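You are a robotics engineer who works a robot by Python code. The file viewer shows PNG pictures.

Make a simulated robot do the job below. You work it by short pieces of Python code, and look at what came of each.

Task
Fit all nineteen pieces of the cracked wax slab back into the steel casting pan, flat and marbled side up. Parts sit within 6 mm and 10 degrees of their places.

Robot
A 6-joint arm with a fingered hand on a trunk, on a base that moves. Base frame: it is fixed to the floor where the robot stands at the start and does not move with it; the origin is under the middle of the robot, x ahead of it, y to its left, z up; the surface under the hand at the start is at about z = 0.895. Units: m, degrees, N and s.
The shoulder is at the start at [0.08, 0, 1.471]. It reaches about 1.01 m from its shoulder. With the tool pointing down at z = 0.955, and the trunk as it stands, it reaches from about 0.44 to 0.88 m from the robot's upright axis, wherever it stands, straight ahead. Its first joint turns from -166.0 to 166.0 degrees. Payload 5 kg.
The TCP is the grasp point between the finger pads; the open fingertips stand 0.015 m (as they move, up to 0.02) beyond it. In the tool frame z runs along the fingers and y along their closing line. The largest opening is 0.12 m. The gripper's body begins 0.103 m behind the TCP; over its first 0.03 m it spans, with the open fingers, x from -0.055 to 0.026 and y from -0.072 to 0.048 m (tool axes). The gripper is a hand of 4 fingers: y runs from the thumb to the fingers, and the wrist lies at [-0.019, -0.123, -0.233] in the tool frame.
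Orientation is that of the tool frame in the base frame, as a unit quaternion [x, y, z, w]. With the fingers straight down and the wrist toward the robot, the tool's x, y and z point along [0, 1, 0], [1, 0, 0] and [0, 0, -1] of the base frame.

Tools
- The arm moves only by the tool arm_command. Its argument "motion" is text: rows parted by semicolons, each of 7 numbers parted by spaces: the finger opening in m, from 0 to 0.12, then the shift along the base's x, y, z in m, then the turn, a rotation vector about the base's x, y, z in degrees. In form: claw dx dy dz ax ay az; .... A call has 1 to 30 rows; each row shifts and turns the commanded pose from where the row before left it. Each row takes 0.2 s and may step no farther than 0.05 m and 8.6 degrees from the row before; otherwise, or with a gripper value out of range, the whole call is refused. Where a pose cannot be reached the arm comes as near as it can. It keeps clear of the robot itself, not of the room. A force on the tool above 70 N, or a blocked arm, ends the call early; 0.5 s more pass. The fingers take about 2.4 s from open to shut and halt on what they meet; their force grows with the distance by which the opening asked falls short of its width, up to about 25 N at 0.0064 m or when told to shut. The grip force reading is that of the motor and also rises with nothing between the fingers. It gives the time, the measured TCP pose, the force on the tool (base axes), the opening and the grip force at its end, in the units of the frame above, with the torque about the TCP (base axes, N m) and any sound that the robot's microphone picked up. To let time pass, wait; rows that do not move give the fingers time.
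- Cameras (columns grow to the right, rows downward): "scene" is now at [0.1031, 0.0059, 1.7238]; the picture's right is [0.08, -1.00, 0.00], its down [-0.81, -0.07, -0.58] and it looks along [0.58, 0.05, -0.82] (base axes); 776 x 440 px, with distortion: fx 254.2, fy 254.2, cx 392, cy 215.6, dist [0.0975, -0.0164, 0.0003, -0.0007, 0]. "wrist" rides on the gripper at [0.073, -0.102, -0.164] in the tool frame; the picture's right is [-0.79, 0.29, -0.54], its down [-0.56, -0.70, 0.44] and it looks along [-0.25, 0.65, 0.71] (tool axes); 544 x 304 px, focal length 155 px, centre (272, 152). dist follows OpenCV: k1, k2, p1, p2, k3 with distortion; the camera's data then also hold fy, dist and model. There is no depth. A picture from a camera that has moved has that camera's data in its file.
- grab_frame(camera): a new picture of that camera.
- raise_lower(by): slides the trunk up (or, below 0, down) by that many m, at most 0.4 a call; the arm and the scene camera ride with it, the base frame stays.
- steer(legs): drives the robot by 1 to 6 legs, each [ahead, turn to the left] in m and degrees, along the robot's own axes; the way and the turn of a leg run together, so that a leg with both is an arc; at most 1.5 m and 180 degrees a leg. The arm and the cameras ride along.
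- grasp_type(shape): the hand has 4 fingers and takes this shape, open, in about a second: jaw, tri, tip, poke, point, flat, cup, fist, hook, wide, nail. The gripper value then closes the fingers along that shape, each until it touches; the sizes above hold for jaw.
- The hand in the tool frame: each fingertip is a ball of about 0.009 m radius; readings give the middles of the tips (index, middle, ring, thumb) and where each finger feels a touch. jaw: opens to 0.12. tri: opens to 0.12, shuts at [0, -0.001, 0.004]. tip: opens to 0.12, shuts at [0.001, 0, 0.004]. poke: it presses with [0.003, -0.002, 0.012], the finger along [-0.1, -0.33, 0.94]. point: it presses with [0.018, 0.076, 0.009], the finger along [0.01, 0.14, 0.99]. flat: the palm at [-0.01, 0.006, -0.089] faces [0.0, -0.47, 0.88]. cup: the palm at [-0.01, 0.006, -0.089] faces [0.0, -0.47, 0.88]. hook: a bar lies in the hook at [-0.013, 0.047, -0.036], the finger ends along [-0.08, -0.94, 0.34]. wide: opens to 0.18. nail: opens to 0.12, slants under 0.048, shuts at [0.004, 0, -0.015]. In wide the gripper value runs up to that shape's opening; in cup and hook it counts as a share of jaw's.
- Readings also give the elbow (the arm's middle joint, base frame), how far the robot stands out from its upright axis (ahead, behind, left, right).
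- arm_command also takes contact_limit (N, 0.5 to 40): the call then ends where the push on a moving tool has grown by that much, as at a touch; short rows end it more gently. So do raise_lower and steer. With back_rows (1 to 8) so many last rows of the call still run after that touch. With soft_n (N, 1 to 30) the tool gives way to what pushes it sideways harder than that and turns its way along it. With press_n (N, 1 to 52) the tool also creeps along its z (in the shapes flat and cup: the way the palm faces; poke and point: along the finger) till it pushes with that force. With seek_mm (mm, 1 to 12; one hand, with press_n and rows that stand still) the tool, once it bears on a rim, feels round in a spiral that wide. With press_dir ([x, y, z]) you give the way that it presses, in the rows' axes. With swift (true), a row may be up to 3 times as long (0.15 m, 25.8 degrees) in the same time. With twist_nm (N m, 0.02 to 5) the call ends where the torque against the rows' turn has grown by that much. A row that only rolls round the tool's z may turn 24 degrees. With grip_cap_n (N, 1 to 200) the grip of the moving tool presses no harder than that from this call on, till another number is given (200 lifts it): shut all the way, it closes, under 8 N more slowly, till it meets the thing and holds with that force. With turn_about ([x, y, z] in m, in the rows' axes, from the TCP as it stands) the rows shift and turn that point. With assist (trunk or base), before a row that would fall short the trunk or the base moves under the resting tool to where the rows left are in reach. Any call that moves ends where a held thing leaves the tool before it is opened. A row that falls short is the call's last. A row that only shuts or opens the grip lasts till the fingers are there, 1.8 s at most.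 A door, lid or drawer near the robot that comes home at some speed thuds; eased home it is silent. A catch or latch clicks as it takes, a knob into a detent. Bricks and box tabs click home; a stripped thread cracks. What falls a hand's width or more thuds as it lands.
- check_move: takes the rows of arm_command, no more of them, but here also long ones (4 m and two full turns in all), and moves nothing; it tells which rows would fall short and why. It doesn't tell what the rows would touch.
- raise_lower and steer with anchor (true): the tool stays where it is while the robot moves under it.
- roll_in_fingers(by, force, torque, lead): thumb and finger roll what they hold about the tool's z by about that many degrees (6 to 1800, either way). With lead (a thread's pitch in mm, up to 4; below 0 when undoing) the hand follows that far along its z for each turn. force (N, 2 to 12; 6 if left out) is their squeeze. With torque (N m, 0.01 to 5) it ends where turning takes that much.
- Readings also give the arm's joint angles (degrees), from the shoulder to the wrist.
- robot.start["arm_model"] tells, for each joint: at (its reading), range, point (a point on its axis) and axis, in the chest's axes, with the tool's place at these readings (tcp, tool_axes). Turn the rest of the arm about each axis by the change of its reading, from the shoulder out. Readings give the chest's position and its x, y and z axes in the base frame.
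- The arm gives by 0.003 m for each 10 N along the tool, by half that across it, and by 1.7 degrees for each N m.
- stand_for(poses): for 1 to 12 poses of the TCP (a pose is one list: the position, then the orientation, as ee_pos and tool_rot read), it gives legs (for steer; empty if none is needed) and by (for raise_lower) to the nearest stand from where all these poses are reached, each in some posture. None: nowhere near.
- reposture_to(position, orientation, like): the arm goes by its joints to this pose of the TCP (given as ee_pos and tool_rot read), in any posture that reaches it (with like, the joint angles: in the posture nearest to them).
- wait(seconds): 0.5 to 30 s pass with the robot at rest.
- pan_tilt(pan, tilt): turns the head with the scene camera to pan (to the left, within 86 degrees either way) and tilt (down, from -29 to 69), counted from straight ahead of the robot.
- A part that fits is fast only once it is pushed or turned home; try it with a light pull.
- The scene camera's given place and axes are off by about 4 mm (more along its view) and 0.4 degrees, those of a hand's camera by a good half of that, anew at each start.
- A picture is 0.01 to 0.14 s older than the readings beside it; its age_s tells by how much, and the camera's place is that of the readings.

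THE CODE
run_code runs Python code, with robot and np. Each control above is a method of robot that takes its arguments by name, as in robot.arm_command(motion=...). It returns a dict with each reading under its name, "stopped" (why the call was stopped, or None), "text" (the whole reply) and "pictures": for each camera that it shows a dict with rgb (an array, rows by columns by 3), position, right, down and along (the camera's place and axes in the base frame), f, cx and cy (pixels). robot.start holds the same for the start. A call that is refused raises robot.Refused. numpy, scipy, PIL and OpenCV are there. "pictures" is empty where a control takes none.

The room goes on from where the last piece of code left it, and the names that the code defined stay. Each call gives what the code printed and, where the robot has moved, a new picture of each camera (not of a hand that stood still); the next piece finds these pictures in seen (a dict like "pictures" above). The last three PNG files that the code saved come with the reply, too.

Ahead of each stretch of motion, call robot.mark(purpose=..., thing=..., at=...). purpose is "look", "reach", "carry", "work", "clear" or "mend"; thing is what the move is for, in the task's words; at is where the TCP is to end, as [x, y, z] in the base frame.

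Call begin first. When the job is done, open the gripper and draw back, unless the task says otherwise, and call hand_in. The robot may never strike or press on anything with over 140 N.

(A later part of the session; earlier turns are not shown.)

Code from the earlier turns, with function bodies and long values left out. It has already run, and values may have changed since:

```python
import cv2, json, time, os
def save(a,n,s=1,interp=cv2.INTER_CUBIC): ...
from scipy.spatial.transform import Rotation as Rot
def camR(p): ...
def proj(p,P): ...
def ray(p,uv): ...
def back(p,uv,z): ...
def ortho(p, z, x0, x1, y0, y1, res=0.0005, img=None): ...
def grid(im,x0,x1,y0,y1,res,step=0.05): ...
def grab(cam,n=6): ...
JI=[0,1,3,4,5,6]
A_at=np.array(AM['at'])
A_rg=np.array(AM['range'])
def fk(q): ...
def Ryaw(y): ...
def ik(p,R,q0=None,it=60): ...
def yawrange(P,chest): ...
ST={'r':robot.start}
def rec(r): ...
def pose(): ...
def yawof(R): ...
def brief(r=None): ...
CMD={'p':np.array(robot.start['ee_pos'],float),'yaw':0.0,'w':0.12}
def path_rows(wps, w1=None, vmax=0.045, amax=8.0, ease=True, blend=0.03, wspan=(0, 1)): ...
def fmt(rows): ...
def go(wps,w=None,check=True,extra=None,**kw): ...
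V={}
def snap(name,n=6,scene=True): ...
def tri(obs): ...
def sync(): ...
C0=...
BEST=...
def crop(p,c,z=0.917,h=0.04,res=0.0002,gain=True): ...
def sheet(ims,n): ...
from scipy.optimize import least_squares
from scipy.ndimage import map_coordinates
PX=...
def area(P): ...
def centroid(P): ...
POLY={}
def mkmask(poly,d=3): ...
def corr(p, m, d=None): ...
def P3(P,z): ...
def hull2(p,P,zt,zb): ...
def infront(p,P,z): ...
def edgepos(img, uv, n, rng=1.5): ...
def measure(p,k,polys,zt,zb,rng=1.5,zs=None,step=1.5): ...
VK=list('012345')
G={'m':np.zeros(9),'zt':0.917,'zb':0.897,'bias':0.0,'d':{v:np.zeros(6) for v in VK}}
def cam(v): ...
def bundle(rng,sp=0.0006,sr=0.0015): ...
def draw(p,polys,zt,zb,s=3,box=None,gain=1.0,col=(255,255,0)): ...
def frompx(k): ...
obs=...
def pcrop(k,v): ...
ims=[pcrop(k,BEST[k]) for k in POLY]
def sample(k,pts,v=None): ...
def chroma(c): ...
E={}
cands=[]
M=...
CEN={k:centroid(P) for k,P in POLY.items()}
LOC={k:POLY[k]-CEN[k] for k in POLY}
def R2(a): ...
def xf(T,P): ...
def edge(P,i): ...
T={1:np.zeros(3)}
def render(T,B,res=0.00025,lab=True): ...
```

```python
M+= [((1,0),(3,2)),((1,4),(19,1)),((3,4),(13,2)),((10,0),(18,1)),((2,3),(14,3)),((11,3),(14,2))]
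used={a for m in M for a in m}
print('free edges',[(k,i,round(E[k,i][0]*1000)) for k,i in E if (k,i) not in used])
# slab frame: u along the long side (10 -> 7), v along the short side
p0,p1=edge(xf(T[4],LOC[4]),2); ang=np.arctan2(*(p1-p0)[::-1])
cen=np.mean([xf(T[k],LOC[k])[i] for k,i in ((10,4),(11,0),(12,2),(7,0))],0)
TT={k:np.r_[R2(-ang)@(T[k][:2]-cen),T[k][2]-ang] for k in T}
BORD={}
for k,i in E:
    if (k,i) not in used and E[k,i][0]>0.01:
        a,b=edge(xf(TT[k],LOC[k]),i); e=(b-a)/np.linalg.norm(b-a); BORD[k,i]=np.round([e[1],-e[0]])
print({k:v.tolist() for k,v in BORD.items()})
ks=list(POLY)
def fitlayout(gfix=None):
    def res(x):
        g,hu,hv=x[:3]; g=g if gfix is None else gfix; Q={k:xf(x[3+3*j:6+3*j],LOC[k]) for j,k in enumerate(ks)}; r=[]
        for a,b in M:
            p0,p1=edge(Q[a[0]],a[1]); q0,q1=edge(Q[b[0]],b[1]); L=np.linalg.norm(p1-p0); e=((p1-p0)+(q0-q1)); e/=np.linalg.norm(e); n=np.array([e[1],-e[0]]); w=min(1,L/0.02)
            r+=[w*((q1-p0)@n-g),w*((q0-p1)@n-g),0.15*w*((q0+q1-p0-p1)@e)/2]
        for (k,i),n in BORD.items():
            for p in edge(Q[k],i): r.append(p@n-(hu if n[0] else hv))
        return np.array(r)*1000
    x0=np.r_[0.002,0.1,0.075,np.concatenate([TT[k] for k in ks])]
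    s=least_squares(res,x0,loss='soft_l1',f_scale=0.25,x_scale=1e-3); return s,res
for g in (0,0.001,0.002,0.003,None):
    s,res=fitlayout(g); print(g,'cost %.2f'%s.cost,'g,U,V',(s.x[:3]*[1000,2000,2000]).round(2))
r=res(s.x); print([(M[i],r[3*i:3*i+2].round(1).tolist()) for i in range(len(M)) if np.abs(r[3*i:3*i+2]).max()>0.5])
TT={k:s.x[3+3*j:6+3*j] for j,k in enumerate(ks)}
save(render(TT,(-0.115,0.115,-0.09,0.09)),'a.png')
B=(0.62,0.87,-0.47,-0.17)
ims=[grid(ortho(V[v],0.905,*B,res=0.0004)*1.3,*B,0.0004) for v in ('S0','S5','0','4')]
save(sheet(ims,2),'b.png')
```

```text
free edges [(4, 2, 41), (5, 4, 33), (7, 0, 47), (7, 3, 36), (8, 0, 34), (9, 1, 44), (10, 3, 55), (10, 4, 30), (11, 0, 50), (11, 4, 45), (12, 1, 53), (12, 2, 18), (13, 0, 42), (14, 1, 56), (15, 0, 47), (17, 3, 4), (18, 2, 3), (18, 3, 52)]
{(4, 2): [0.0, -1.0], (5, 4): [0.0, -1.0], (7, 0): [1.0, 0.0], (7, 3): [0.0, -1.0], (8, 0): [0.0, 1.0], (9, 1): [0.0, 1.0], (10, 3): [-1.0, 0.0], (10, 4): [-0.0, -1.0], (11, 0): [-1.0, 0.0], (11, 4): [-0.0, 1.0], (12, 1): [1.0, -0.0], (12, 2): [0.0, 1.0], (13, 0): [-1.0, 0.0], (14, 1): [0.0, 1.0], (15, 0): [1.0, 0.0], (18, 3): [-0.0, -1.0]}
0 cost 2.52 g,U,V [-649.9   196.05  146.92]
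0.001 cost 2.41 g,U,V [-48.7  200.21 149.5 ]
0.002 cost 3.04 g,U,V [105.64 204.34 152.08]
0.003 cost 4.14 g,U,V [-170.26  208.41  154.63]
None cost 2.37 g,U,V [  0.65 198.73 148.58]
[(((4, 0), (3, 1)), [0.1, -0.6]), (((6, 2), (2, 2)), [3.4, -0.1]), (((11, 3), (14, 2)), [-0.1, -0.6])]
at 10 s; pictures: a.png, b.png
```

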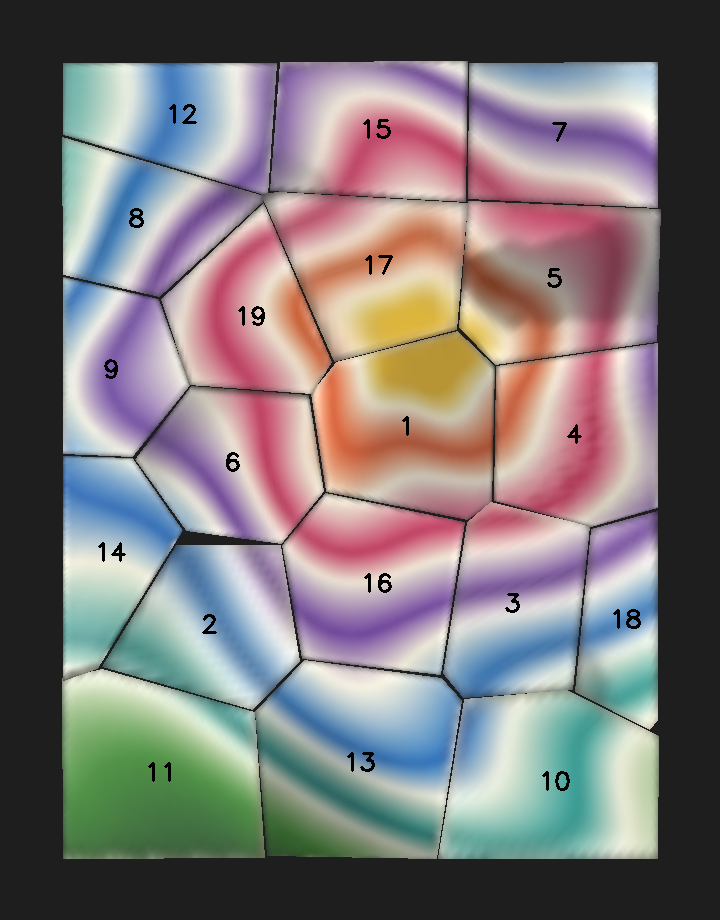

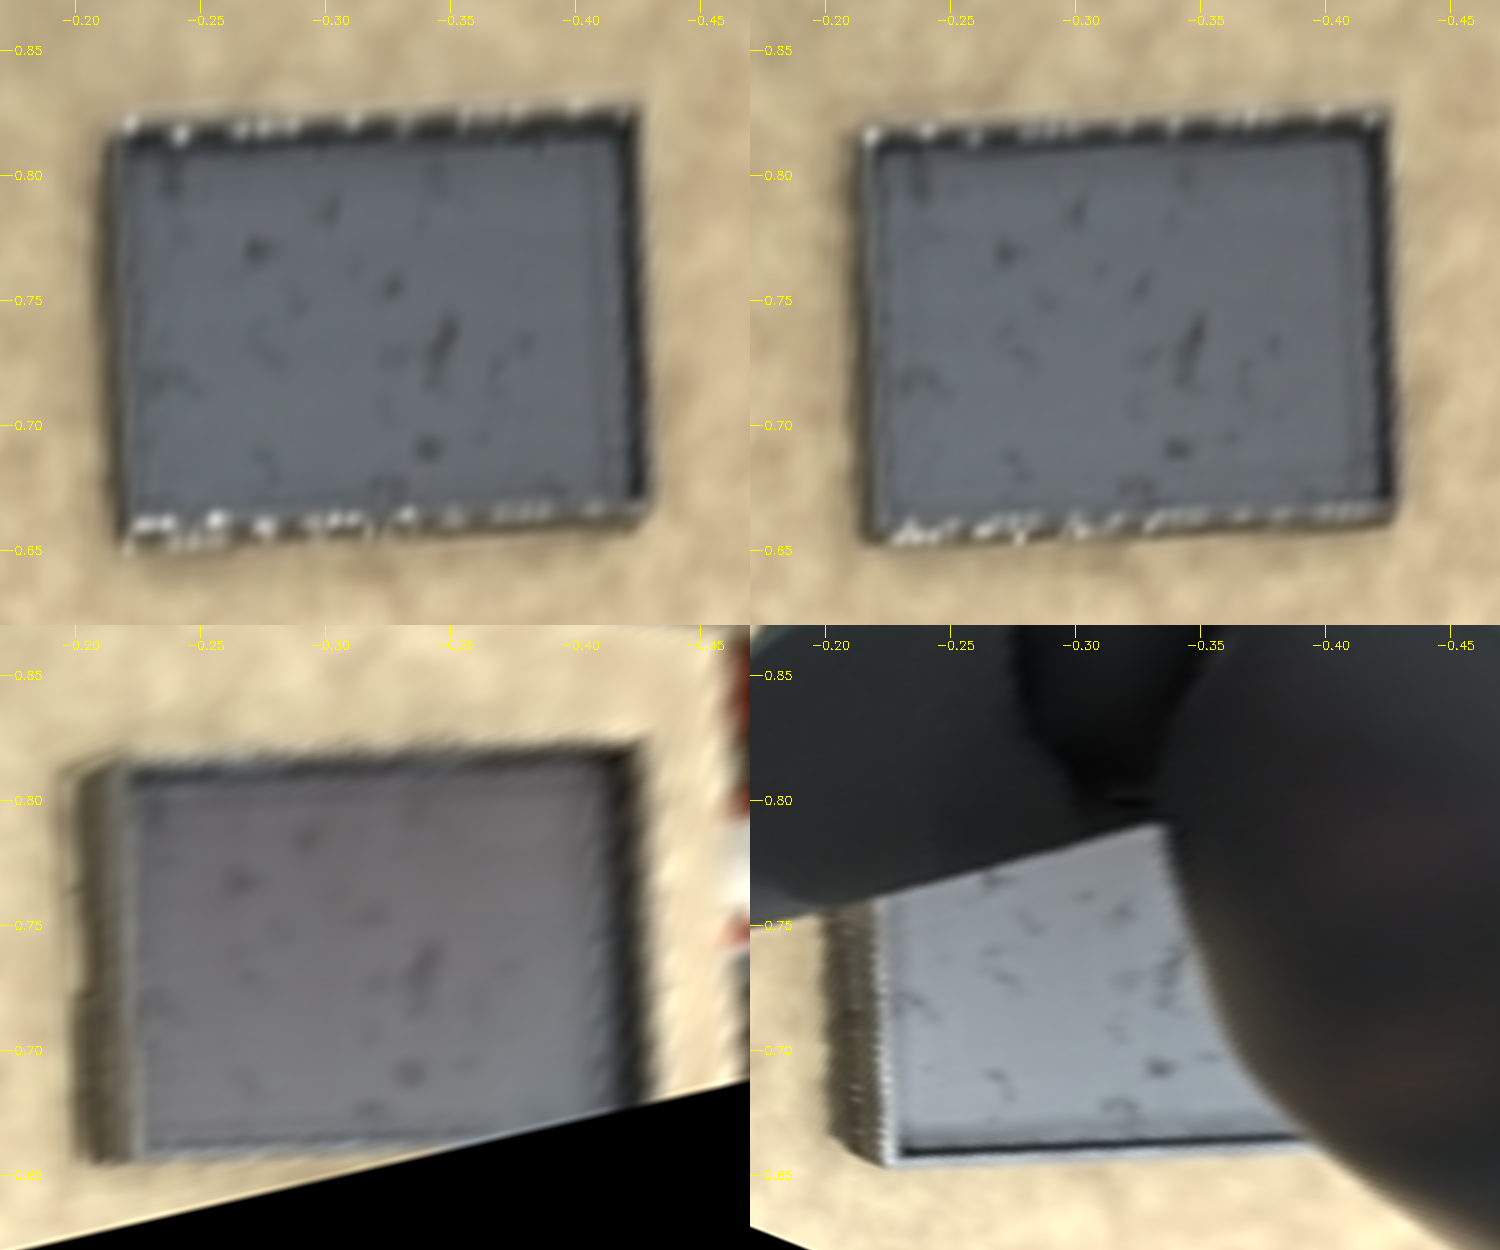

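```python
# mend piece 2 from its neighbours, then refit
s,res=fitlayout(0.0007); TT={k:s.x[3+3*j:6+3*j] for j,k in enumerate(ks)}
def toloc(k,P): return (P-TT[k][:2])@R2(TT[k][2])
print('2 old',(LOC[2]*1000).round(1).tolist())
def inter(a,b,c,d):
    t=np.linalg.solve(np.c_[b-a,c-d],c-a); return a+t[0]*(b-a)
q0,q1=edge(xf(TT[6],LOC[6]),2); e=(q1-q0)/np.linalg.norm(q1-q0); n=np.array([e[1],-e[0]]); l=toloc(2,np.array([q0,q1])+n*0.0007)
P=LOC[2].copy(); P[3]=inter(l[0],l[1],LOC[2][3],LOC[2][4]); P[2]=inter(l[0],l[1],LOC[2][1],LOC[2][2]); POLY[2]=P+CEN[2]
for rng in (0.8,): obs=bundle(rng)
CEN={k:centroid(P) for k,P in POLY.items()}; LOC={k:POLY[k]-CEN[k] for k in POLY}
for g in (0,0.0005,0.001,0.0015,0.002,None):
    s,res=fitlayout(g); print(g,'cost %.2f'%s.cost,'g,U,V',(s.x[:3]*[1000,2000,2000]).round(2))
r=res(s.x); print([(M[i],r[3*i:3*i+2].round(1).tolist()) for i in range(len(M)) if np.abs(r[3*i:3*i+2]).max()>0.4])
s,res=fitlayout(0.0014); TT={k:s.x[3+3*j:6+3*j] for j,k in enumerate(ks)}
wrap=lambda a:(a+180)%360-180
RB=0.0095
def contact(P,c,d):
    # ball comes from c+d*far toward c; gives centre distance t, contact point, outward normal, distance to nearest vertex
    best=None; n=len(P)
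    for i in range(n):
        a,b=P[i],P[(i+1)%n]; L=np.linalg.norm(b-a); e=(b-a)/L; nn=np.array([e[1],-e[0]])
        if nn@d>1e-6:
            t=((a-c)@nn+RB)/(nn@d); x=c+t*d-nn*RB; u=(x-a)@e
            if 0<=u<=L and (best is None or t>best[0]): best=(t,x,nn,min(u,L-u),i)
        v=a-c; al=v@d; pe=v@v-al*al
        if pe<RB*RB:
            t=al+np.sqrt(RB*RB-pe)
            if best is None or t>best[0]+1e-9: best=(t,a,(c+t*d-a)/RB,0.0,-1)
    return best
def gq(P,phi,s):
    d=np.array([np.cos(np.radians(phi)),np.sin(np.radians(phi))]); l=np.array([-d[1],d[0]]); worst=0; vd=1
    for ds in (-0.0015,0.0015,0):
        c=l*(s+ds); A=contact(P,c,d); Bc=contact(P,c,-d)
        if A is None or Bc is None: return None
        u=A[1]-Bc[1]; u/=np.linalg.norm(u)
        worst=max(worst,np.degrees(np.arccos(np.clip(A[2]@u,-1,1))),np.degrees(np.arccos(np.clip(-Bc[2]@u,-1,1))),np.degrees(np.arccos(np.clip(A[2]@d,-1,1))),np.degrees(np.arccos(np.clip(-Bc[2]@d,-1,1))))
    off=abs(np.cross(u,-Bc[1]))
    return dict(phi=phi,s=s,ang=worst,off=off,vd=min(A[3],Bc[3]),c=c+d*(A[0]-Bc[0])/2,w=A[0]+Bc[0]-2*RB,e=(A[4],Bc[4]),cost=worst+1500*off+2000*max(0,0.004-min(A[3],Bc[3])))
import warnings; warnings.filterwarnings('ignore')
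GR={}
for k in ks:
    GR[k]=[]
    for phi in range(0,180,3):
        g=[x for x in (gq(LOC[k],phi,s) for s in np.arange(-0.009,0.0091,0.001)) if x]
        GR[k].append(min(g,key=lambda x:x['cost']))
    c=np.array([g['cost'] for g in GR[k]]); loc=[GR[k][i] for i in range(60) if c[i]<=c[i-1] and c[i]<=c[(i+1)%60] and c[i]<38]
    print(k,CEN[k].round(3),'dA %.0f dB %.0f'%(wrap(np.degrees(TT[k][2])-87.8),wrap(np.degrees(TT[k][2])+92.2)),[(g['phi'],'a%.0f o%.0f v%.0f w%.0f'%(g['ang'],g['off']*1e3,g['vd']*1e3,g['w']*1e3)) for g in loc])
print(ST['r']['stands out'],ST['r']['ee_pos'])
save(V['S5']['rgb'][110:290,500:720],'a.png',5); save(V['S0']['rgb'][80:260,490:710],'b.png',5)
save(V['4']['rgb'][110:240,150:280]*2,'c.png',8)
```

```text
2 old [[-3.1, 23.0], [-17.9, 15.0], [-21.6, -14.3], [3.4, -21.6], [29.8, 2.0]]
n [385, 492, 725, 676, 622, 881] rms px [0.14, 0.14, 0.12, 0.11, 0.09, 0.13] zt 0.9144 zb 0.8966 bias 0.25
0 cost 1.75 g,U,V [ 26.75 196.12 147.  ]
0.0005 cost 1.61 g,U,V [-41.33 198.19 148.29]
0.001 cost 1.66 g,U,V [ 47.57 200.26 149.58]
0.0015 cost 1.90 g,U,V [ 17.2  202.32 150.87]
0.002 cost 2.29 g,U,V [-43.48 204.39 152.14]
None cost 1.60 g,U,V [  0.62 198.7  148.61]
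[(((9, 4), (19, 4)), [-0.5, 0.0]), (((4, 0), (3, 1)), [0.1, -0.6]), (((19, 2), (17, 4)), [-0.0, -0.4]), (((11, 3), (14, 2)), [-0.2, -0.7])]
1 [0.834 0.328] dA 58 dB -122 [(6, 'a17 o2 v4 w45'), (12, 'a15 o1 v0 w47'), (36, 'a13 o0 v13 w41'), (51, 'a11 o7 v0 w46'), (60, 'a12 o5 v3 w46'), (78, 'a10 o4 v1 w51'), (105, 'a19 o3 v4 w45'), (129, 'a6 o0 v10 w44'), (153, 'a20 o6 v3 w46'), (162, 'a11 o0 v0 w52'), (168, 'a11 o3 v0 w52')]
2 [0.753 0.332] dA 19 dB -161 [(3, 'a14 o0 v0 w50'), (15, 'a16 o6 v0 w54'), (24, 'a34 o0 v4 w42'), (60, 'a4 o0 v12 w39'), (93, 'a15 o1 v0 w47'), (126, 'a8 o0 v5 w40'), (138, 'a13 o0 v0 w42'), (153, 'a22 o0 v6 w39'), (171, 'a11 o7 v0 w49')]
3 [0.662 0.313] dA 50 dB -130 [(9, 'a20 o2 v3 w49'), (18, 'a14 o2 v0 w50'), (36, 'a11 o0 v9 w46'), (54, 'a14 o0 v0 w49'), (66, 'a20 o0 v3 w47'), (75, 'a14 o1 v0 w49'), (123, 'a4 o0 v18 w31'), (177, 'a12 o0 v0 w52')]
4 [0.536 0.299] dA -54 dB 126 [(15, 'a12 o1 v0 w54'), (57, 'a2 o0 v16 w41'), (99, 'a15 o3 v0 w56'), (123, 'a12 o8 v0 w49'), (144, 'a13 o0 v4 w42'), (159, 'a5 o1 v3 w43')]
5 [0.816 0.211] dA 136 dB -44 [(9, 'a11 o2 v0 w59'), (42, 'a3 o0 v14 w49'), (69, 'a25 o4 v3 w50'), (81, 'a13 o0 v0 w57'), (138, 'a6 o0 v17 w37')]
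6 [0.735 0.243] dA -151 dB 29 [(18, 'a11 o2 v0 w45'), (33, 'a25 o5 v3 w36'), (57, 'a2 o0 v11 w37'), (93, 'a13 o0 v0 w45'), (114, 'a1 o0 v8 w42'), (138, 'a24 o2 v4 w41'), (144, 'a15 o3 v0 w48'), (153, 'a12 o0 v0 w46'), (174, 'a15 o0 v9 w41')]
7 [0.632 0.237] dA 78 dB -102 [(12, 'a3 o0 v22 w35'), (66, 'a13 o1 v0 w59'), (102, 'a2 o0 v16 w47'), (138, 'a17 o1 v0 w58')]
8 [0.556 0.181] dA 105 dB -75 [(0, 'a31 o4 v4 w29'), (27, 'a11 o2 v0 w46'), (33, 'a12 o1 v0 w46'), (54, 'a24 o0 v12 w39'), (84, 'a11 o1 v0 w51'), (99, 'a13 o6 v0 w54'), (153, 'a2 o0 v10 w32')]
9 [0.853 0.13 ] dA 139 dB -41 [(24, 'a20 o2 v4 w29'), (36, 'a12 o1 v0 w32'), (54, 'a12 o0 v8 w29'), (102, 'a13 o0 v0 w45'), (126, 'a7 o0 v6 w41'), (153, 'a13 o4 v0 w48'), (174, 'a14 o5 v0 w42')]
10 [0.797 0.132] dA 92 dB -88 [(3, 'a3 o0 v5 w42'), (51, 'a12 o2 v0 w63'), (84, 'a6 o0 v14 w52'), (120, 'a14 o3 v0 w63'), (138, 'a19 o7 v0 w54'), (165, 'a16 o1 v3 w41')]
11 [0.732 0.128] dA -82 dB 98 [(9, 'a17 o8 v2 w48'), (42, 'a14 o2 v0 w67'), (87, 'a2 o0 v14 w49'), (123, 'a14 o3 v0 w60'), (168, 'a10 o0 v16 w43')]
12 [0.663 0.142] dA -33 dB 147 [(3, 'a13 o5 v0 w61'), (33, 'a2 o0 v6 w52'), (54, 'a12 o5 v0 w56'), (117, 'a9 o0 v22 w26')]
13 [0.601 0.071] dA -47 dB 133 [(0, 'a13 o0 v0 w58'), (21, 'a19 o3 v4 w50'), (30, 'a13 o3 v0 w51'), (48, 'a9 o0 v13 w48'), (75, 'a23 o5 v3 w53'), (93, 'a11 o1 v0 w62'), (135, 'a4 o0 v15 w47'), (162, 'a24 o5 v4 w49')]
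14 [0.522 0.097] dA 155 dB -25 [(12, 'a16 o0 v11 w24'), (36, 'a14 o2 v0 w30'), (45, 'a18 o3 v3 w28'), (102, 'a14 o1 v0 w58'), (120, 'a19 o7 v4 w54')]
15 [0.856 0.063] dA 111 dB -69 [(36, 'a17 o0 v0 w58'), (69, 'a2 o0 v16 w48'), (105, 'a13 o1 v0 w59'), (159, 'a3 o0 v23 w33')]
16 [0.775 0.052] dA -20 dB 160 [(3, 'a14 o1 v0 w45'), (21, 'a11 o0 v10 w41'), (42, 'a14 o6 v0 w47'), (63, 'a15 o3 v0 w53'), (102, 'a3 o0 v14 w40'), (144, 'a11 o2 v0 w54'), (153, 'a14 o1 v0 w52'), (177, 'a16 o2 v3 w43')]
17 [0.694 0.036] dA -54 dB 126 [(21, 'a15 o1 v0 w59'), (39, 'a16 o8 v0 w53'), (66, 'a14 o0 v12 w41'), (87, 'a12 o1 v0 w47'), (105, 'a16 o8 v0 w52'), (111, 'a32 o0 v7 w39'), (132, 'a15 o3 v0 w42'), (153, 'a10 o0 v12 w38')]
18 [ 0.849 -0.011] dA -104 dB 76 [(12, 'a23 o0 v7 w47'), (27, 'a11 o2 v0 w52'), (33, 'a10 o1 v0 w52'), (105, 'a5 o0 v18 w19'), (177, 'a11 o0 v0 w50')]
19 [ 0.548 -0.004] dA -4 dB 176 [(27, 'a3 o0 v10 w34'), (63, 'a34 o0 v3 w36'), (75, 'a14 o7 v0 w49'), (90, 'a12 o1 v0 w47'), (96, 'a11 o4 v0 w47'), (117, 'a25 o0 v9 w37'), (147, 'a8 o0 v5 w42'), (165, 'a13 o3 v0 w45')]
[0.568, 0.296, 0.338, 0.338] [0.6117, -0.0555, 0.9739]
at 10 s; pictures: a.png, b.png, c.png
```

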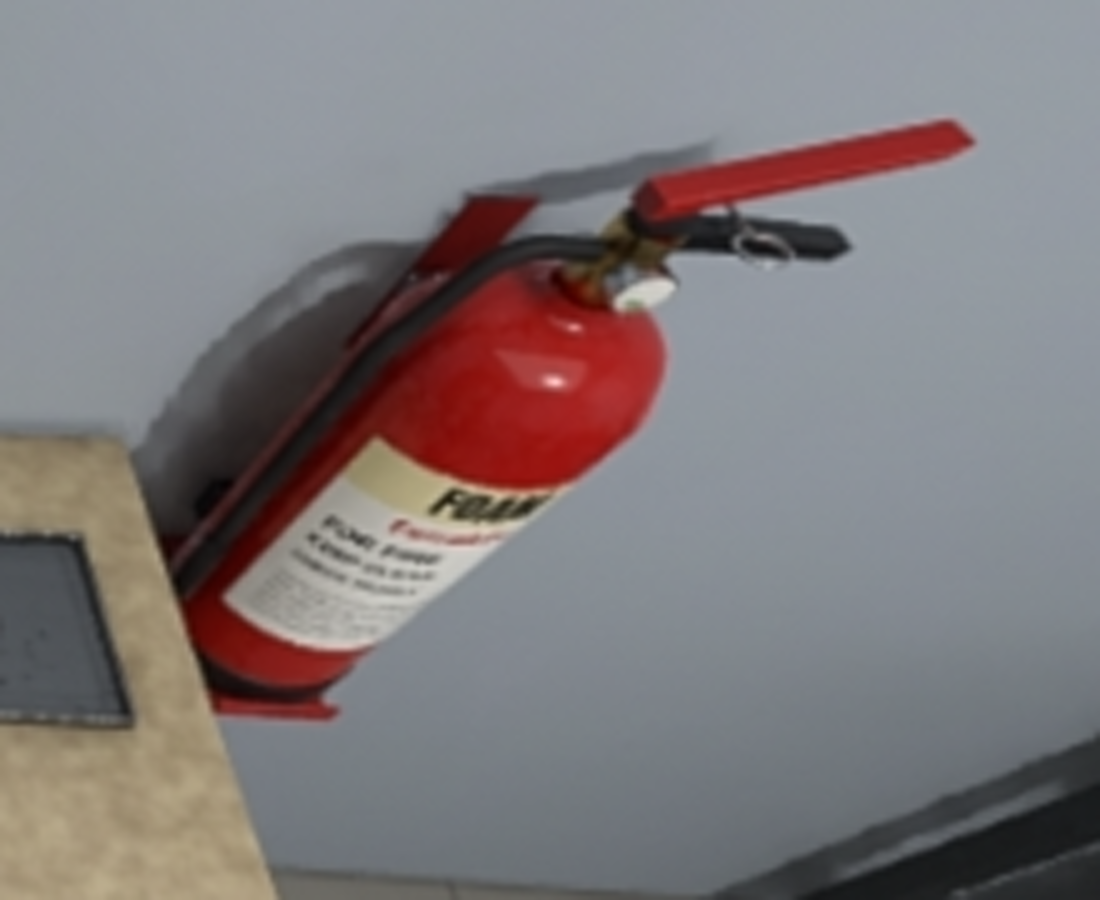

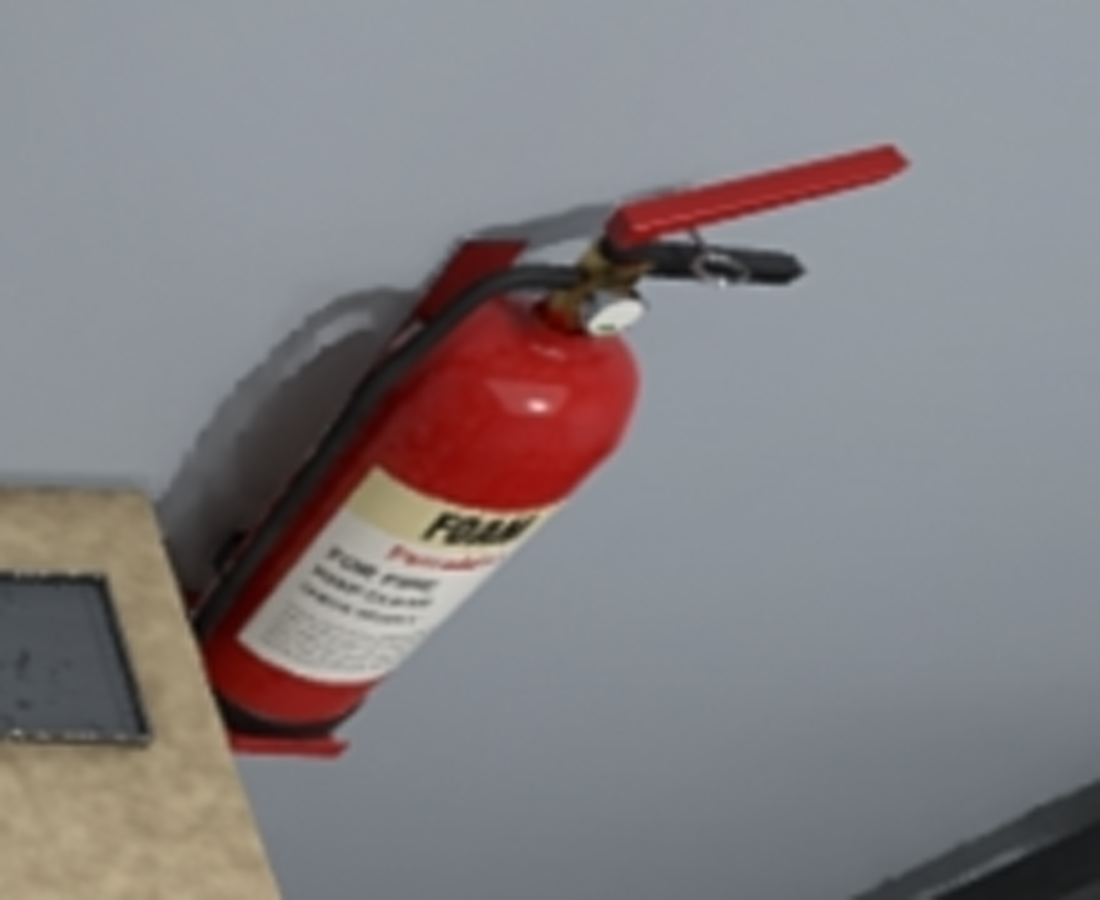

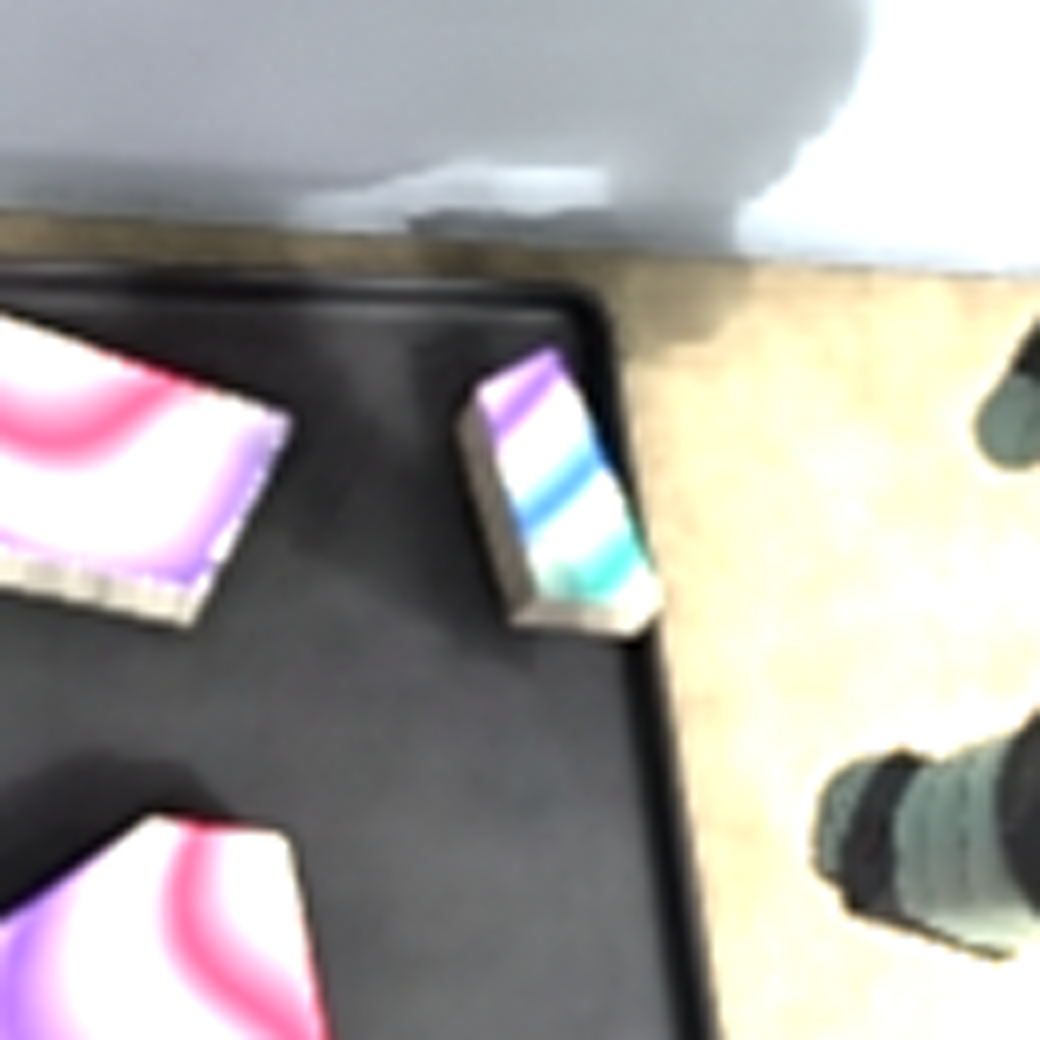

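```python
print('gauge',tri([(V['S5'],(629,168.6)),(V['S0'],(612.6,142.6))]))
print('bracket',tri([(V['S5'],(593.6,149.2)),(V['S0'],(582.4,128.2))]))
print('label',tri([(V['S5'],(575.4,197)),(V['S0'],(565,173))]))
# tray rim: fit the outer edge line height from several views
def lineobs(p,a,b,z,rng=3,n=25,minc=25):
    out=[]
    for s in np.linspace(0,1,n):
        X=np.r_[a+s*(b-a),z]
        if (X-p['position'])@camR(p)[2]<0.03: continue
        uv=proj(p,X); d=proj(p,X+np.r_[(b-a)*1e-3,0])-uv; d/=np.linalg.norm(d); nn=np.array([d[1],-d[0]]); H,W=p['rgb'].shape[:2]
        if not(5<uv[0]<W-6 and 5<uv[1]<H-6) or ('mask' in p and p['mask'][int(uv[1]),int(uv[0])]): continue
        m=edgepos(p['rgb'],uv,nn,rng)
        if m and m[1]>minc: out.append(uv+m[0]*nn)
    return np.array(out)
for nm,a,b,vs in (('left',(0.55,0.357),(0.85,0.367),'0123'),('right',(0.55,-0.039),(0.87,-0.029),'0345'),('back',(0.886,0.34),(0.899,0.0),'34')):
    a=np.array(a);b=np.array(b); e=(b-a)/np.linalg.norm(b-a); n=np.array([-e[1],e[0]])
    for v in vs:
        U=lineobs(cam(v),a,b,0.901)
        if len(U)>3: print(nm,v,len(U),[round(float(np.median((back(cam(v),U,z)[:,:2]-a)@n))*1000,1) for z in (0.896,0.900,0.904,0.908)])
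B=(0.62,0.87,-0.47,-0.17)
save(sheet([grid(ortho(cam(v),z,*B,res=0.0004)*1.3,*B,0.0004) for z in (0.906,0.897) for v in ('0','4')],2),'b.png')
```

```text
gauge (array([ 0.7965, -0.5986,  1.1935]), [array([ 0., -0.]), array([-0.,  0.])])
bracket (array([ 0.9417, -0.5932,  1.1392]), [array([ 0.1, -0. ]), array([-0.1,  0. ])])
label (array([ 0.8086, -0.5476,  1.0531]), [array([-0.,  0.]), array([ 0., -0.])])
left 0 25 [2.4, 1.3, 0.2, -0.9]
left 1 25 [4.1, 1.5, -1.1, -3.6]
left 2 25 [4.3, 1.7, -0.9, -3.5]
left 3 6 [3.5, 1.9, 0.2, -1.4]
right 0 11 [-4.9, -1.8, 1.4, 4.5]
right 3 11 [-7.4, -2.2, 3.0, 8.2]
right 4 14 [-3.6, -2.0, -0.3, 1.3]
right 5 25 [-3.4, -1.8, -0.3, 1.2]
back 3 12 [3.9, 1.7, -0.5, -2.7]
back 4 9 [5.1, 2.9, 0.6, -1.6]
at 10 s; pictures: b.png
```

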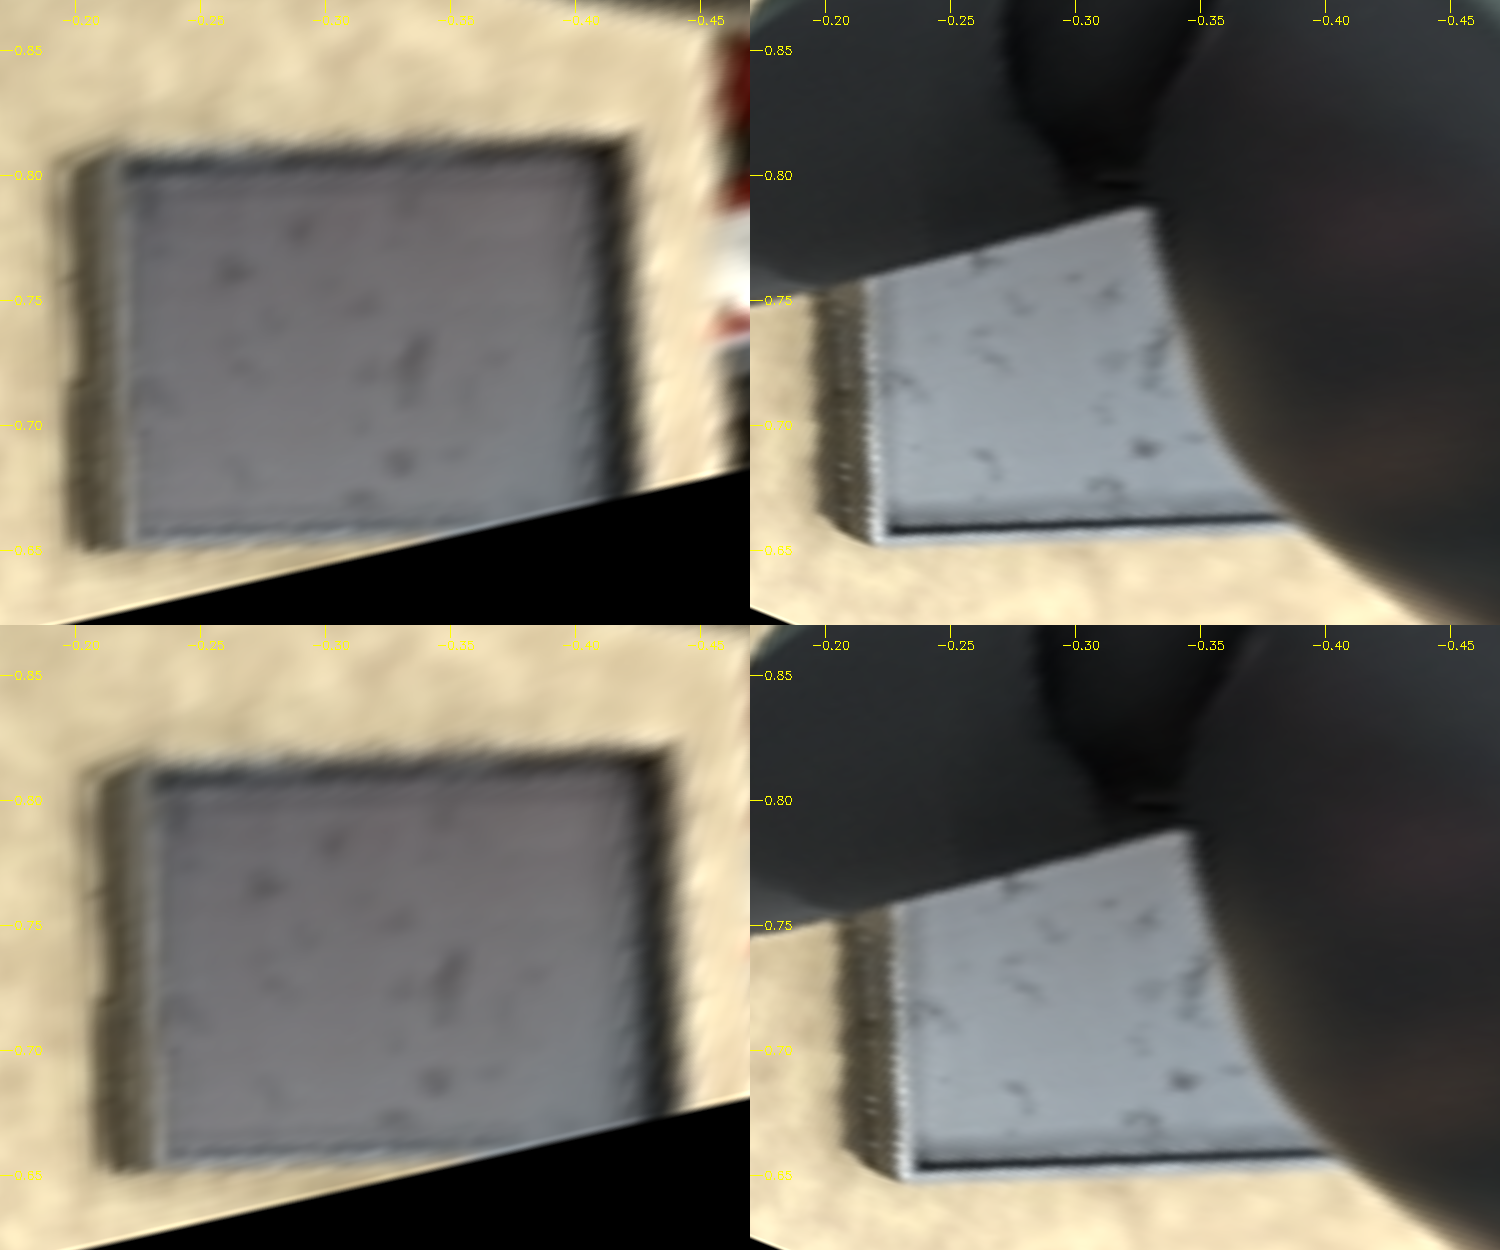

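```python
r=ST['r']; p=r['pictures']['wrist']; P,R=pose()
print('same time',(R.T@(p['position']-P)).round(4),(camR(p)@R).round(4).tolist(), p['position'],V['5']['position'],robot.grab_frame(camera='wrist')['pictures']['wrist']['position'])
p=robot.start['pictures']['wrist']; R=Rot.from_quat(robot.start['tool_rot']).as_matrix(); print((R.T@(p['position']-robot.start['ee_pos'])).round(4),(camR(p)@R).round(4).tolist(),p['position'],V['0']['position'])
print(CMD, robot.check_move(motion='0.06 0 0 0 0 0 0')['text'])
def Rtool(yaw,tilt=0,pitch=0): return Ryaw(yaw)@Rot.from_euler('y',tilt,degrees=True).as_matrix()@Rot.from_euler('x',pitch,degrees=True).as_matrix()
MID=np.array([0,0,0.004])
def wallx(y): return 0.915-0.035*y
def hullpts(w):
    # (tool point, radius)
    h=w/2+0.0103
    L=[((0,h,0.005),0.010),((0,-h,0.003),0.010),((0.004,max(h+0.008,0.045),-0.03),0.012),((0.008,max(h+0.006,0.045),-0.07),0.014),((-0.035,0.045,-0.07),0.014),((-0.05,0.035,-0.09),0.012),((0.016,0.036,-0.10),0.013),((0.016,-0.06,-0.12),0.013),((-0.047,-0.06,-0.13),0.013),((0.073,-0.102,-0.164),0.032),((-0.019,-0.123,-0.233),0.075),((-0.019,-0.08,-0.178),0.055)]
    return np.array([a for a,b in L]),np.array([b for a,b in L])
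def clear(p,R,w):
    H,rad=hullpts(w); X=H@R.T+p
    return min((wallx(X[:,1])-X[:,0]-rad).min(),(np.hypot(X[:,0]-0.865,X[:,1]+0.597)-0.10-rad).min(),(0.54-X[:,1]-rad).min())
CH=np.array([0.110,0.0,1.4693])
def ikc(g,yaw,tilt,cz):
    R=Rtool(yaw,tilt); p=np.array(g)-R@MID-np.r_[CH[:2],cz]; q=np.array(A_at,float)
    az=np.degrees(np.arctan2(p[1],p[0]-0.08))
    for f in (0,0.33,0.66,1): q,e=ik(p,Rtool(az+(yaw-az)*f,tilt*f),q,12 if f<1 else 30)
    mg=np.minimum(q-A_rg[:,0],A_rg[:,1]-q); mg[3]=min(q[3]-28,A_rg[3,1]-q[3]); 
    return (mg[JI].min() if e<5e-4 else -99),q,fk(q)[2][2][2]+cz
PAN={'c':np.array([0.7345,-0.319]),'a':np.radians(-87.9)}
def target(k,flip):
    a=PAN['a']+np.pi*flip; return np.r_[PAN['c']+R2(a)@TT[k][:2],TT[k][2]+a]
def options(k,flip,czs=(1.47,),tilts=(0,-12,12,-24,24),cmax=24):
    t=target(k,flip); d=wrap(np.degrees(t[2])); out=[]
    c=np.array([g['cost'] for g in GR[k]])
    for i,g in enumerate(GR[k]):
        if c[i]>cmax or g['vd']<0.004 or not(c[i]<=c[i-1] and c[i]<=c[(i+1)%60]): continue
        a=np.r_[CEN[k]+g['c'],0.912]; b=np.r_[xf(t,g['c']),0.925]
        for y0 in (g['phi'],g['phi']-180):
            for dd in (d,d-360*np.sign(d)):
                y1=y0+dd
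                if abs(y0)>150 or not -175<y1<125: continue
                for tl in tilts:
                    R0_,R1_=Rtool(y0,tl),Rtool(y1,tl); cl=min(clear(a-R0_@MID,R0_,g['w']+0.014),clear(b-R1_@MID,R1_,g['w']+0.01))
                    if cl<0.004: continue
                    for cz in czs:
                        m0=ikc(a,y0,tl,cz)
                        if m0[0]<3: continue
                        m1=ikc(b,y1,tl,cz)
                        if m1[0]<3: continue
                        out.append(dict(g=g,y0=y0,y1=y1,tilt=tl,cz=cz,cl=cl,mg=min(m0[0],m1[0]),el=min(m0[2],m1[2])))
    return out
t0=time.time(); OP={}
for flip in (0,1):
    print('flip',flip)
    for k in ks:
        o=options(k,flip,czs=(1.47,1.40)); OP[k,flip]=o
        o=sorted(o,key=lambda o:abs(o['tilt'])*0.5+o['g']['cost']*0.5+(o['cz']!=1.47)*8+0.03*(abs(o['y0'])+abs(o['y1']+25))); seen_=set(); txt=[]
        for x in o:
            if (x['y0'],x['cz']) in seen_: continue
            seen_.add((x['y0'],x['cz'])); txt.append('%d>%d t%d z%.2f a%.0f cl%.0f m%.0f'%(x['y0'],x['y1'],x['tilt'],x['cz'],x['g']['ang'],x['cl']*1e3,x['mg']))
        print(k,txt[:4])
print(time.time()-t0)
```

```text
Traceback (most recent call last):
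  File "code18", line 2, in <module>
    r=ST['r']; p=r['pictures']['wrist']; P,R=pose()
                 ~~~~~~~~~~~~~^^^^^^^^^
KeyError: 'wrist'
at 10 s; pictures: none, as the robot has not moved
```

```python
print(ST['r']['pictures'].keys())
print(V['5']['position'],robot.grab_frame(camera='wrist')['pictures']['wrist']['position'])
p=robot.start['pictures']['wrist']; R=Rot.from_quat(robot.start['tool_rot']).as_matrix(); print((R.T@(p['position']-robot.start['ee_pos'])).round(4),(camR(p)@R).round(4).tolist(),p['position'],V['0']['position'])
print(CMD, robot.check_move(motion='0.06 0 0 0 0 0 0')['text'])
print(open('now.json').read()[:1500])
def Rtool(yaw,tilt=0,pitch=0): return Ryaw(yaw)@Rot.from_euler('y',tilt,degrees=True).as_matrix()@Rot.from_euler('x',pitch,degrees=True).as_matrix()
MID=np.array([0,0,0.004])
def wallx(y): return 0.915-0.035*y
def hullpts(w):
    h=w/2+0.0103
    L=[((0,h,0.005),0.010),((0,-h,0.003),0.010),((0.004,max(h+0.008,0.045),-0.03),0.012),((0.008,max(h+0.006,0.045),-0.07),0.014),((-0.035,0.045,-0.07),0.014),((-0.05,0.035,-0.09),0.012),((0.016,0.036,-0.10),0.013),((0.016,-0.06,-0.12),0.013),((-0.047,-0.06,-0.13),0.013),((0.073,-0.102,-0.164),0.032),((-0.019,-0.123,-0.233),0.075),((-0.019,-0.08,-0.178),0.055)]
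    return np.array([a for a,b in L]),np.array([b for a,b in L])
def clear(p,R,w):
    H,rad=hullpts(w); X=H@R.T+p
    return min((wallx(X[:,1])-X[:,0]-rad).min(),(np.hypot(X[:,0]-0.865,X[:,1]+0.597)-0.10-rad).min(),(0.54-X[:,1]-rad).min())
CH=np.array([0.110,0.0,1.4693])
def ikc(g,yaw,tilt,cz):
    R=Rtool(yaw,tilt); p=np.array(g)-R@MID-np.r_[CH[:2],cz]; q=np.array(A_at,float)
    az=np.degrees(np.arctan2(p[1],p[0]-0.08))
    for f in (0,0.33,0.66,1): q,e=ik(p,Rtool(az+(yaw-az)*f,tilt*f),q,8 if f<1 else 20)
    mg=np.minimum(q-A_rg[:,0],A_rg[:,1]-q); mg[3]=min(q[3]-28,A_rg[3,1]-q[3]); 
    return (mg[JI].min() if e<5e-4 else -99),q,fk(q)[2][2][2]+cz
PAN={'c':np.array([0.7345,-0.319]),'a':np.radians(-87.9)}
def target(k,flip):
    a=PAN['a']+np.pi*flip; return np.r_[PAN['c']+R2(a)@TT[k][:2],TT[k][2]+a]
def options(k,flip,czs=(1.47,),tilts=(0,-12,12,-24,24),cmax=24):
    t=target(k,flip); d=wrap(np.degrees(t[2])); out=[]
    c=np.array([g['cost'] for g in GR[k]])
    for i,g in enumerate(GR[k]):
        if c[i]>cmax or g['vd']<0.004 or not(c[i]<=c[i-1] and c[i]<=c[(i+1)%60]): continue
        a=np.r_[CEN[k]+g['c'],0.912]; b=np.r_[xf(t,g['c']),0.925]
        for y0 in (g['phi'],g['phi']-180):
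            for dd in (d,d-360*np.sign(d)):
                y1=y0+dd
                if abs(y0)>150 or not -175<y1<125: continue
                for tl in tilts:
                    R0_,R1_=Rtool(y0,tl),Rtool(y1,tl); cl=min(clear(a-R0_@MID,R0_,g['w']+0.014),clear(b-R1_@MID,R1_,g['w']+0.01))
                    if cl<0.002: continue
                    for cz in czs:
                        m0=ikc(a,y0,tl,cz)
                        if m0[0]<3: continue
                        m1=ikc(b,y1,tl,cz)
                        if m1[0]<3: continue
                        out.append(dict(g=g,y0=y0,y1=y1,tilt=tl,cz=cz,cl=cl,mg=min(m0[0],m1[0]),el=min(m0[2],m1[2])))
    return out
t0=time.time(); OP={}
for flip in (0,1):
    print('flip',flip)
    for k in ks:
        o=options(k,flip,czs=(1.47,1.40)); OP[k,flip]=o
        o=sorted(o,key=lambda o:abs(o['tilt'])*0.5+o['g']['cost']*0.5+(o['cz']!=1.47)*8+0.03*(abs(o['y0'])+abs(o['y1']+25))); seen_=set(); txt=[]
        for x in o:
            if (x['y0'],x['cz']) in seen_: continue
            seen_.add((x['y0'],x['cz'])); txt.append('%d>%d t%d z%.2f a%.0f cl%.0f m%.0f'%(x['y0'],x['y1'],x['tilt'],x['cz'],x['g']['ang'],x['cl']*1e3,x['mg']))
        print(k,txt[:4])
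print(time.time()-t0)
```

```text
dict_keys([])
[0.5384 0.0454 1.1363] [0.5384 0.0454 1.1363]
[ 0.0749 -0.1019 -0.163 ] [[-0.79, 0.2887, -0.5409], [-0.5589, -0.7016, 0.442], [-0.2519, 0.6515, 0.7156]] [0.5895 0.2552 1.2764] [0.5895 0.2552 1.2764]
{'p': array([ 0.608, -0.055,  0.975]), 'yaw': -18.0, 'w': np.float64(0.06)} every row is in reach
fingertips at the last pose, as now bent (base frame): [[0.647, -0.067, 0.968], [0.603, -0.065, 1.029], [0.592, -0.084, 1.039], [0.572, -0.043, 0.97]]
{"scene": "pics/090_scene", "wrist": "pics/090_wrist"}
flip 0
1 ['-51>6 t12 z1.47 a6 cl30 m17', '-51>6 t0 z1.40 a6 cl20 m9', '36>93 t-24 z1.47 a13 cl16 m14', '36>93 t-12 z1.40 a13 cl6 m4']
2 ['-54>-34 t0 z1.47 a8 cl42 m21', '-27>-7 t0 z1.47 a22 cl67 m31', '60>79 t-12 z1.47 a4 cl77 m13', '-54>-34 t0 z1.40 a8 cl42 m12']
3 ['-57>-6 t0 z1.47 a4 cl59 m9', '36>86 t0 z1.47 a11 cl74 m7', '-57>-6 t12 z1.40 a4 cl86 m7']
4 ['57>2 t0 z1.47 a2 cl154 m33', '-36>-90 t0 z1.47 a13 cl88 m8', '57>2 t0 z1.40 a2 cl154 m24', '144>89 t-12 z1.47 a13 cl86 m4']
5 []
6 ['114>-37 t0 z1.47 a1 cl32 m17', '57>-94 t0 z1.47 a2 cl45 m27', '114>-37 t0 z1.40 a1 cl32 m8', '57>-94 t0 z1.40 a2 cl45 m18']
7 ['-78>0 t24 z1.47 a2 cl68 m10', '12>90 t-24 z1.40 a3 cl92 m6']
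8 []
9 []
10 ['-96>-3 t12 z1.47 a6 cl31 m13', '3>95 t-24 z1.47 a3 cl56 m5', '-96>-3 t12 z1.40 a6 cl31 m4']
11 ['87>4 t0 z1.47 a2 cl80 m18', '-12>-94 t0 z1.47 a10 cl25 m22', '87>4 t0 z1.40 a2 cl80 m10', '-12>-94 t0 z1.40 a10 cl25 m13']
12 ['33>0 t0 z1.47 a2 cl36 m24', '-63>-96 t0 z1.47 a9 cl25 m9', '33>0 t0 z1.40 a2 cl36 m27', '-63>-96 t12 z1.40 a9 cl60 m8']
13 ['-45>-91 t0 z1.47 a4 cl80 m19', '48>1 t0 z1.47 a9 cl131 m27', '-45>-91 t0 z1.40 a4 cl80 m9', '48>1 t0 z1.40 a9 cl131 m17']
14 []
15 []
16 ['-78>-97 t0 z1.47 a3 cl52 m14', '21>1 t0 z1.47 a11 cl71 m39', '102>82 t-12 z1.47 a3 cl72 m14', '-78>-97 t0 z1.40 a3 cl52 m5']
17 ['-27>-81 t0 z1.47 a10 cl103 m34', '66>11 t0 z1.47 a14 cl97 m19', '-27>-81 t0 z1.40 a10 cl103 m23', '66>11 t0 z1.40 a14 cl97 m11']
18 ['105>0 t-24 z1.47 a5 cl41 m19', '12>-92 t-12 z1.47 a23 cl4 m13', '105>0 t-24 z1.40 a5 cl41 m17', '12>-92 t-12 z1.40 a23 cl4 m5']
19 ['27>22 t0 z1.47 a3 cl93 m22', '-33>-37 t0 z1.47 a8 cl95 m20', '27>22 t0 z1.40 a3 cl93 m13', '-33>-37 t0 z1.40 a8 cl95 m10']
flip 1
1 ['36>-86 t-12 z1.47 a13 cl6 m23', '36>-86 t-12 z1.40 a13 cl6 m15']
2 ['60>-100 t0 z1.47 a4 cl77 m23', '126>-34 t-12 z1.47 a8 cl32 m15', '60>-100 t0 z1.40 a4 cl77 m15', '126>-34 t-12 z1.40 a8 cl32 m17']
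3 ['123>-6 t0 z1.47 a4 cl86 m13', '36>-93 t0 z1.47 a11 cl36 m30', '123>-6 t0 z1.40 a4 cl86 m5', '36>-93 t0 z1.40 a11 cl36 m22']
4 []
5 ['42>-1 t0 z1.47 a3 cl21 m44', '-42>-85 t0 z1.47 a6 cl39 m28', '42>-1 t0 z1.40 a3 cl21 m34', '-42>-85 t0 z1.40 a6 cl39 m20']
6 ['-66>-37 t0 z1.47 a1 cl109 m12', '-6>22 t0 z1.47 a15 cl112 m29', '-66>-37 t0 z1.40 a1 cl109 m4', '57>85 t-12 z1.47 a2 cl79 m11']
7 ['12>-89 t0 z1.47 a3 cl32 m24', '102>0 t0 z1.47 a2 cl81 m14', '12>-89 t0 z1.40 a3 cl32 m15', '102>0 t0 z1.40 a2 cl81 m5']
8 ['-27>-102 t0 z1.47 a2 cl120 m13', '-27>-102 t0 z1.40 a2 cl120 m5']
9 ['-54>-94 t0 z1.47 a7 cl9 m20', '-54>-94 t0 z1.40 a7 cl9 m12', '54>13 t-24 z1.47 a12 cl15 m45', '54>13 t-24 z1.40 a12 cl15 m35']
10 ['3>-84 t0 z1.47 a3 cl44 m26', '84>-3 t0 z1.47 a6 cl37 m26', '3>-84 t0 z1.40 a3 cl44 m31', '84>-3 t0 z1.40 a6 cl37 m17']
11 ['-93>4 t12 z1.47 a2 cl78 m7', '-12>85 t-24 z1.47 a10 cl104 m9', '-12>85 t-12 z1.40 a10 cl57 m6', '-93>4 t24 z1.40 a2 cl67 m6']
12 ['-63>83 t12 z1.47 a9 cl92 m4', '117>-96 t-12 z1.47 a9 cl87 m7']
13 []
14 ['12>-13 t0 z1.47 a16 cl144 m17', '12>-13 t0 z1.40 a16 cl144 m7']
15 ['69>0 t-12 z1.47 a2 cl4 m35', '-21>-90 t12 z1.47 a3 cl4 m28', '69>0 t-12 z1.40 a2 cl4 m30', '-21>-90 t12 z1.40 a3 cl4 m19']
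16 ['102>-97 t0 z1.47 a3 cl23 m14', '102>-97 t0 z1.40 a3 cl23 m4']
17 ['-27>98 t-12 z1.47 a10 cl69 m8', '-114>11 t24 z1.47 a14 cl117 m3', '66>-168 t24 z1.47 a14 cl9 m3']
18 ['-75>0 t12 z1.47 a5 cl22 m16', '-75>0 t12 z1.40 a5 cl22 m23']
19 ['27>-157 t24 z1.47 a3 cl72 m5']
19.9985511302948
at 10 s; pictures: scene, wrist
```

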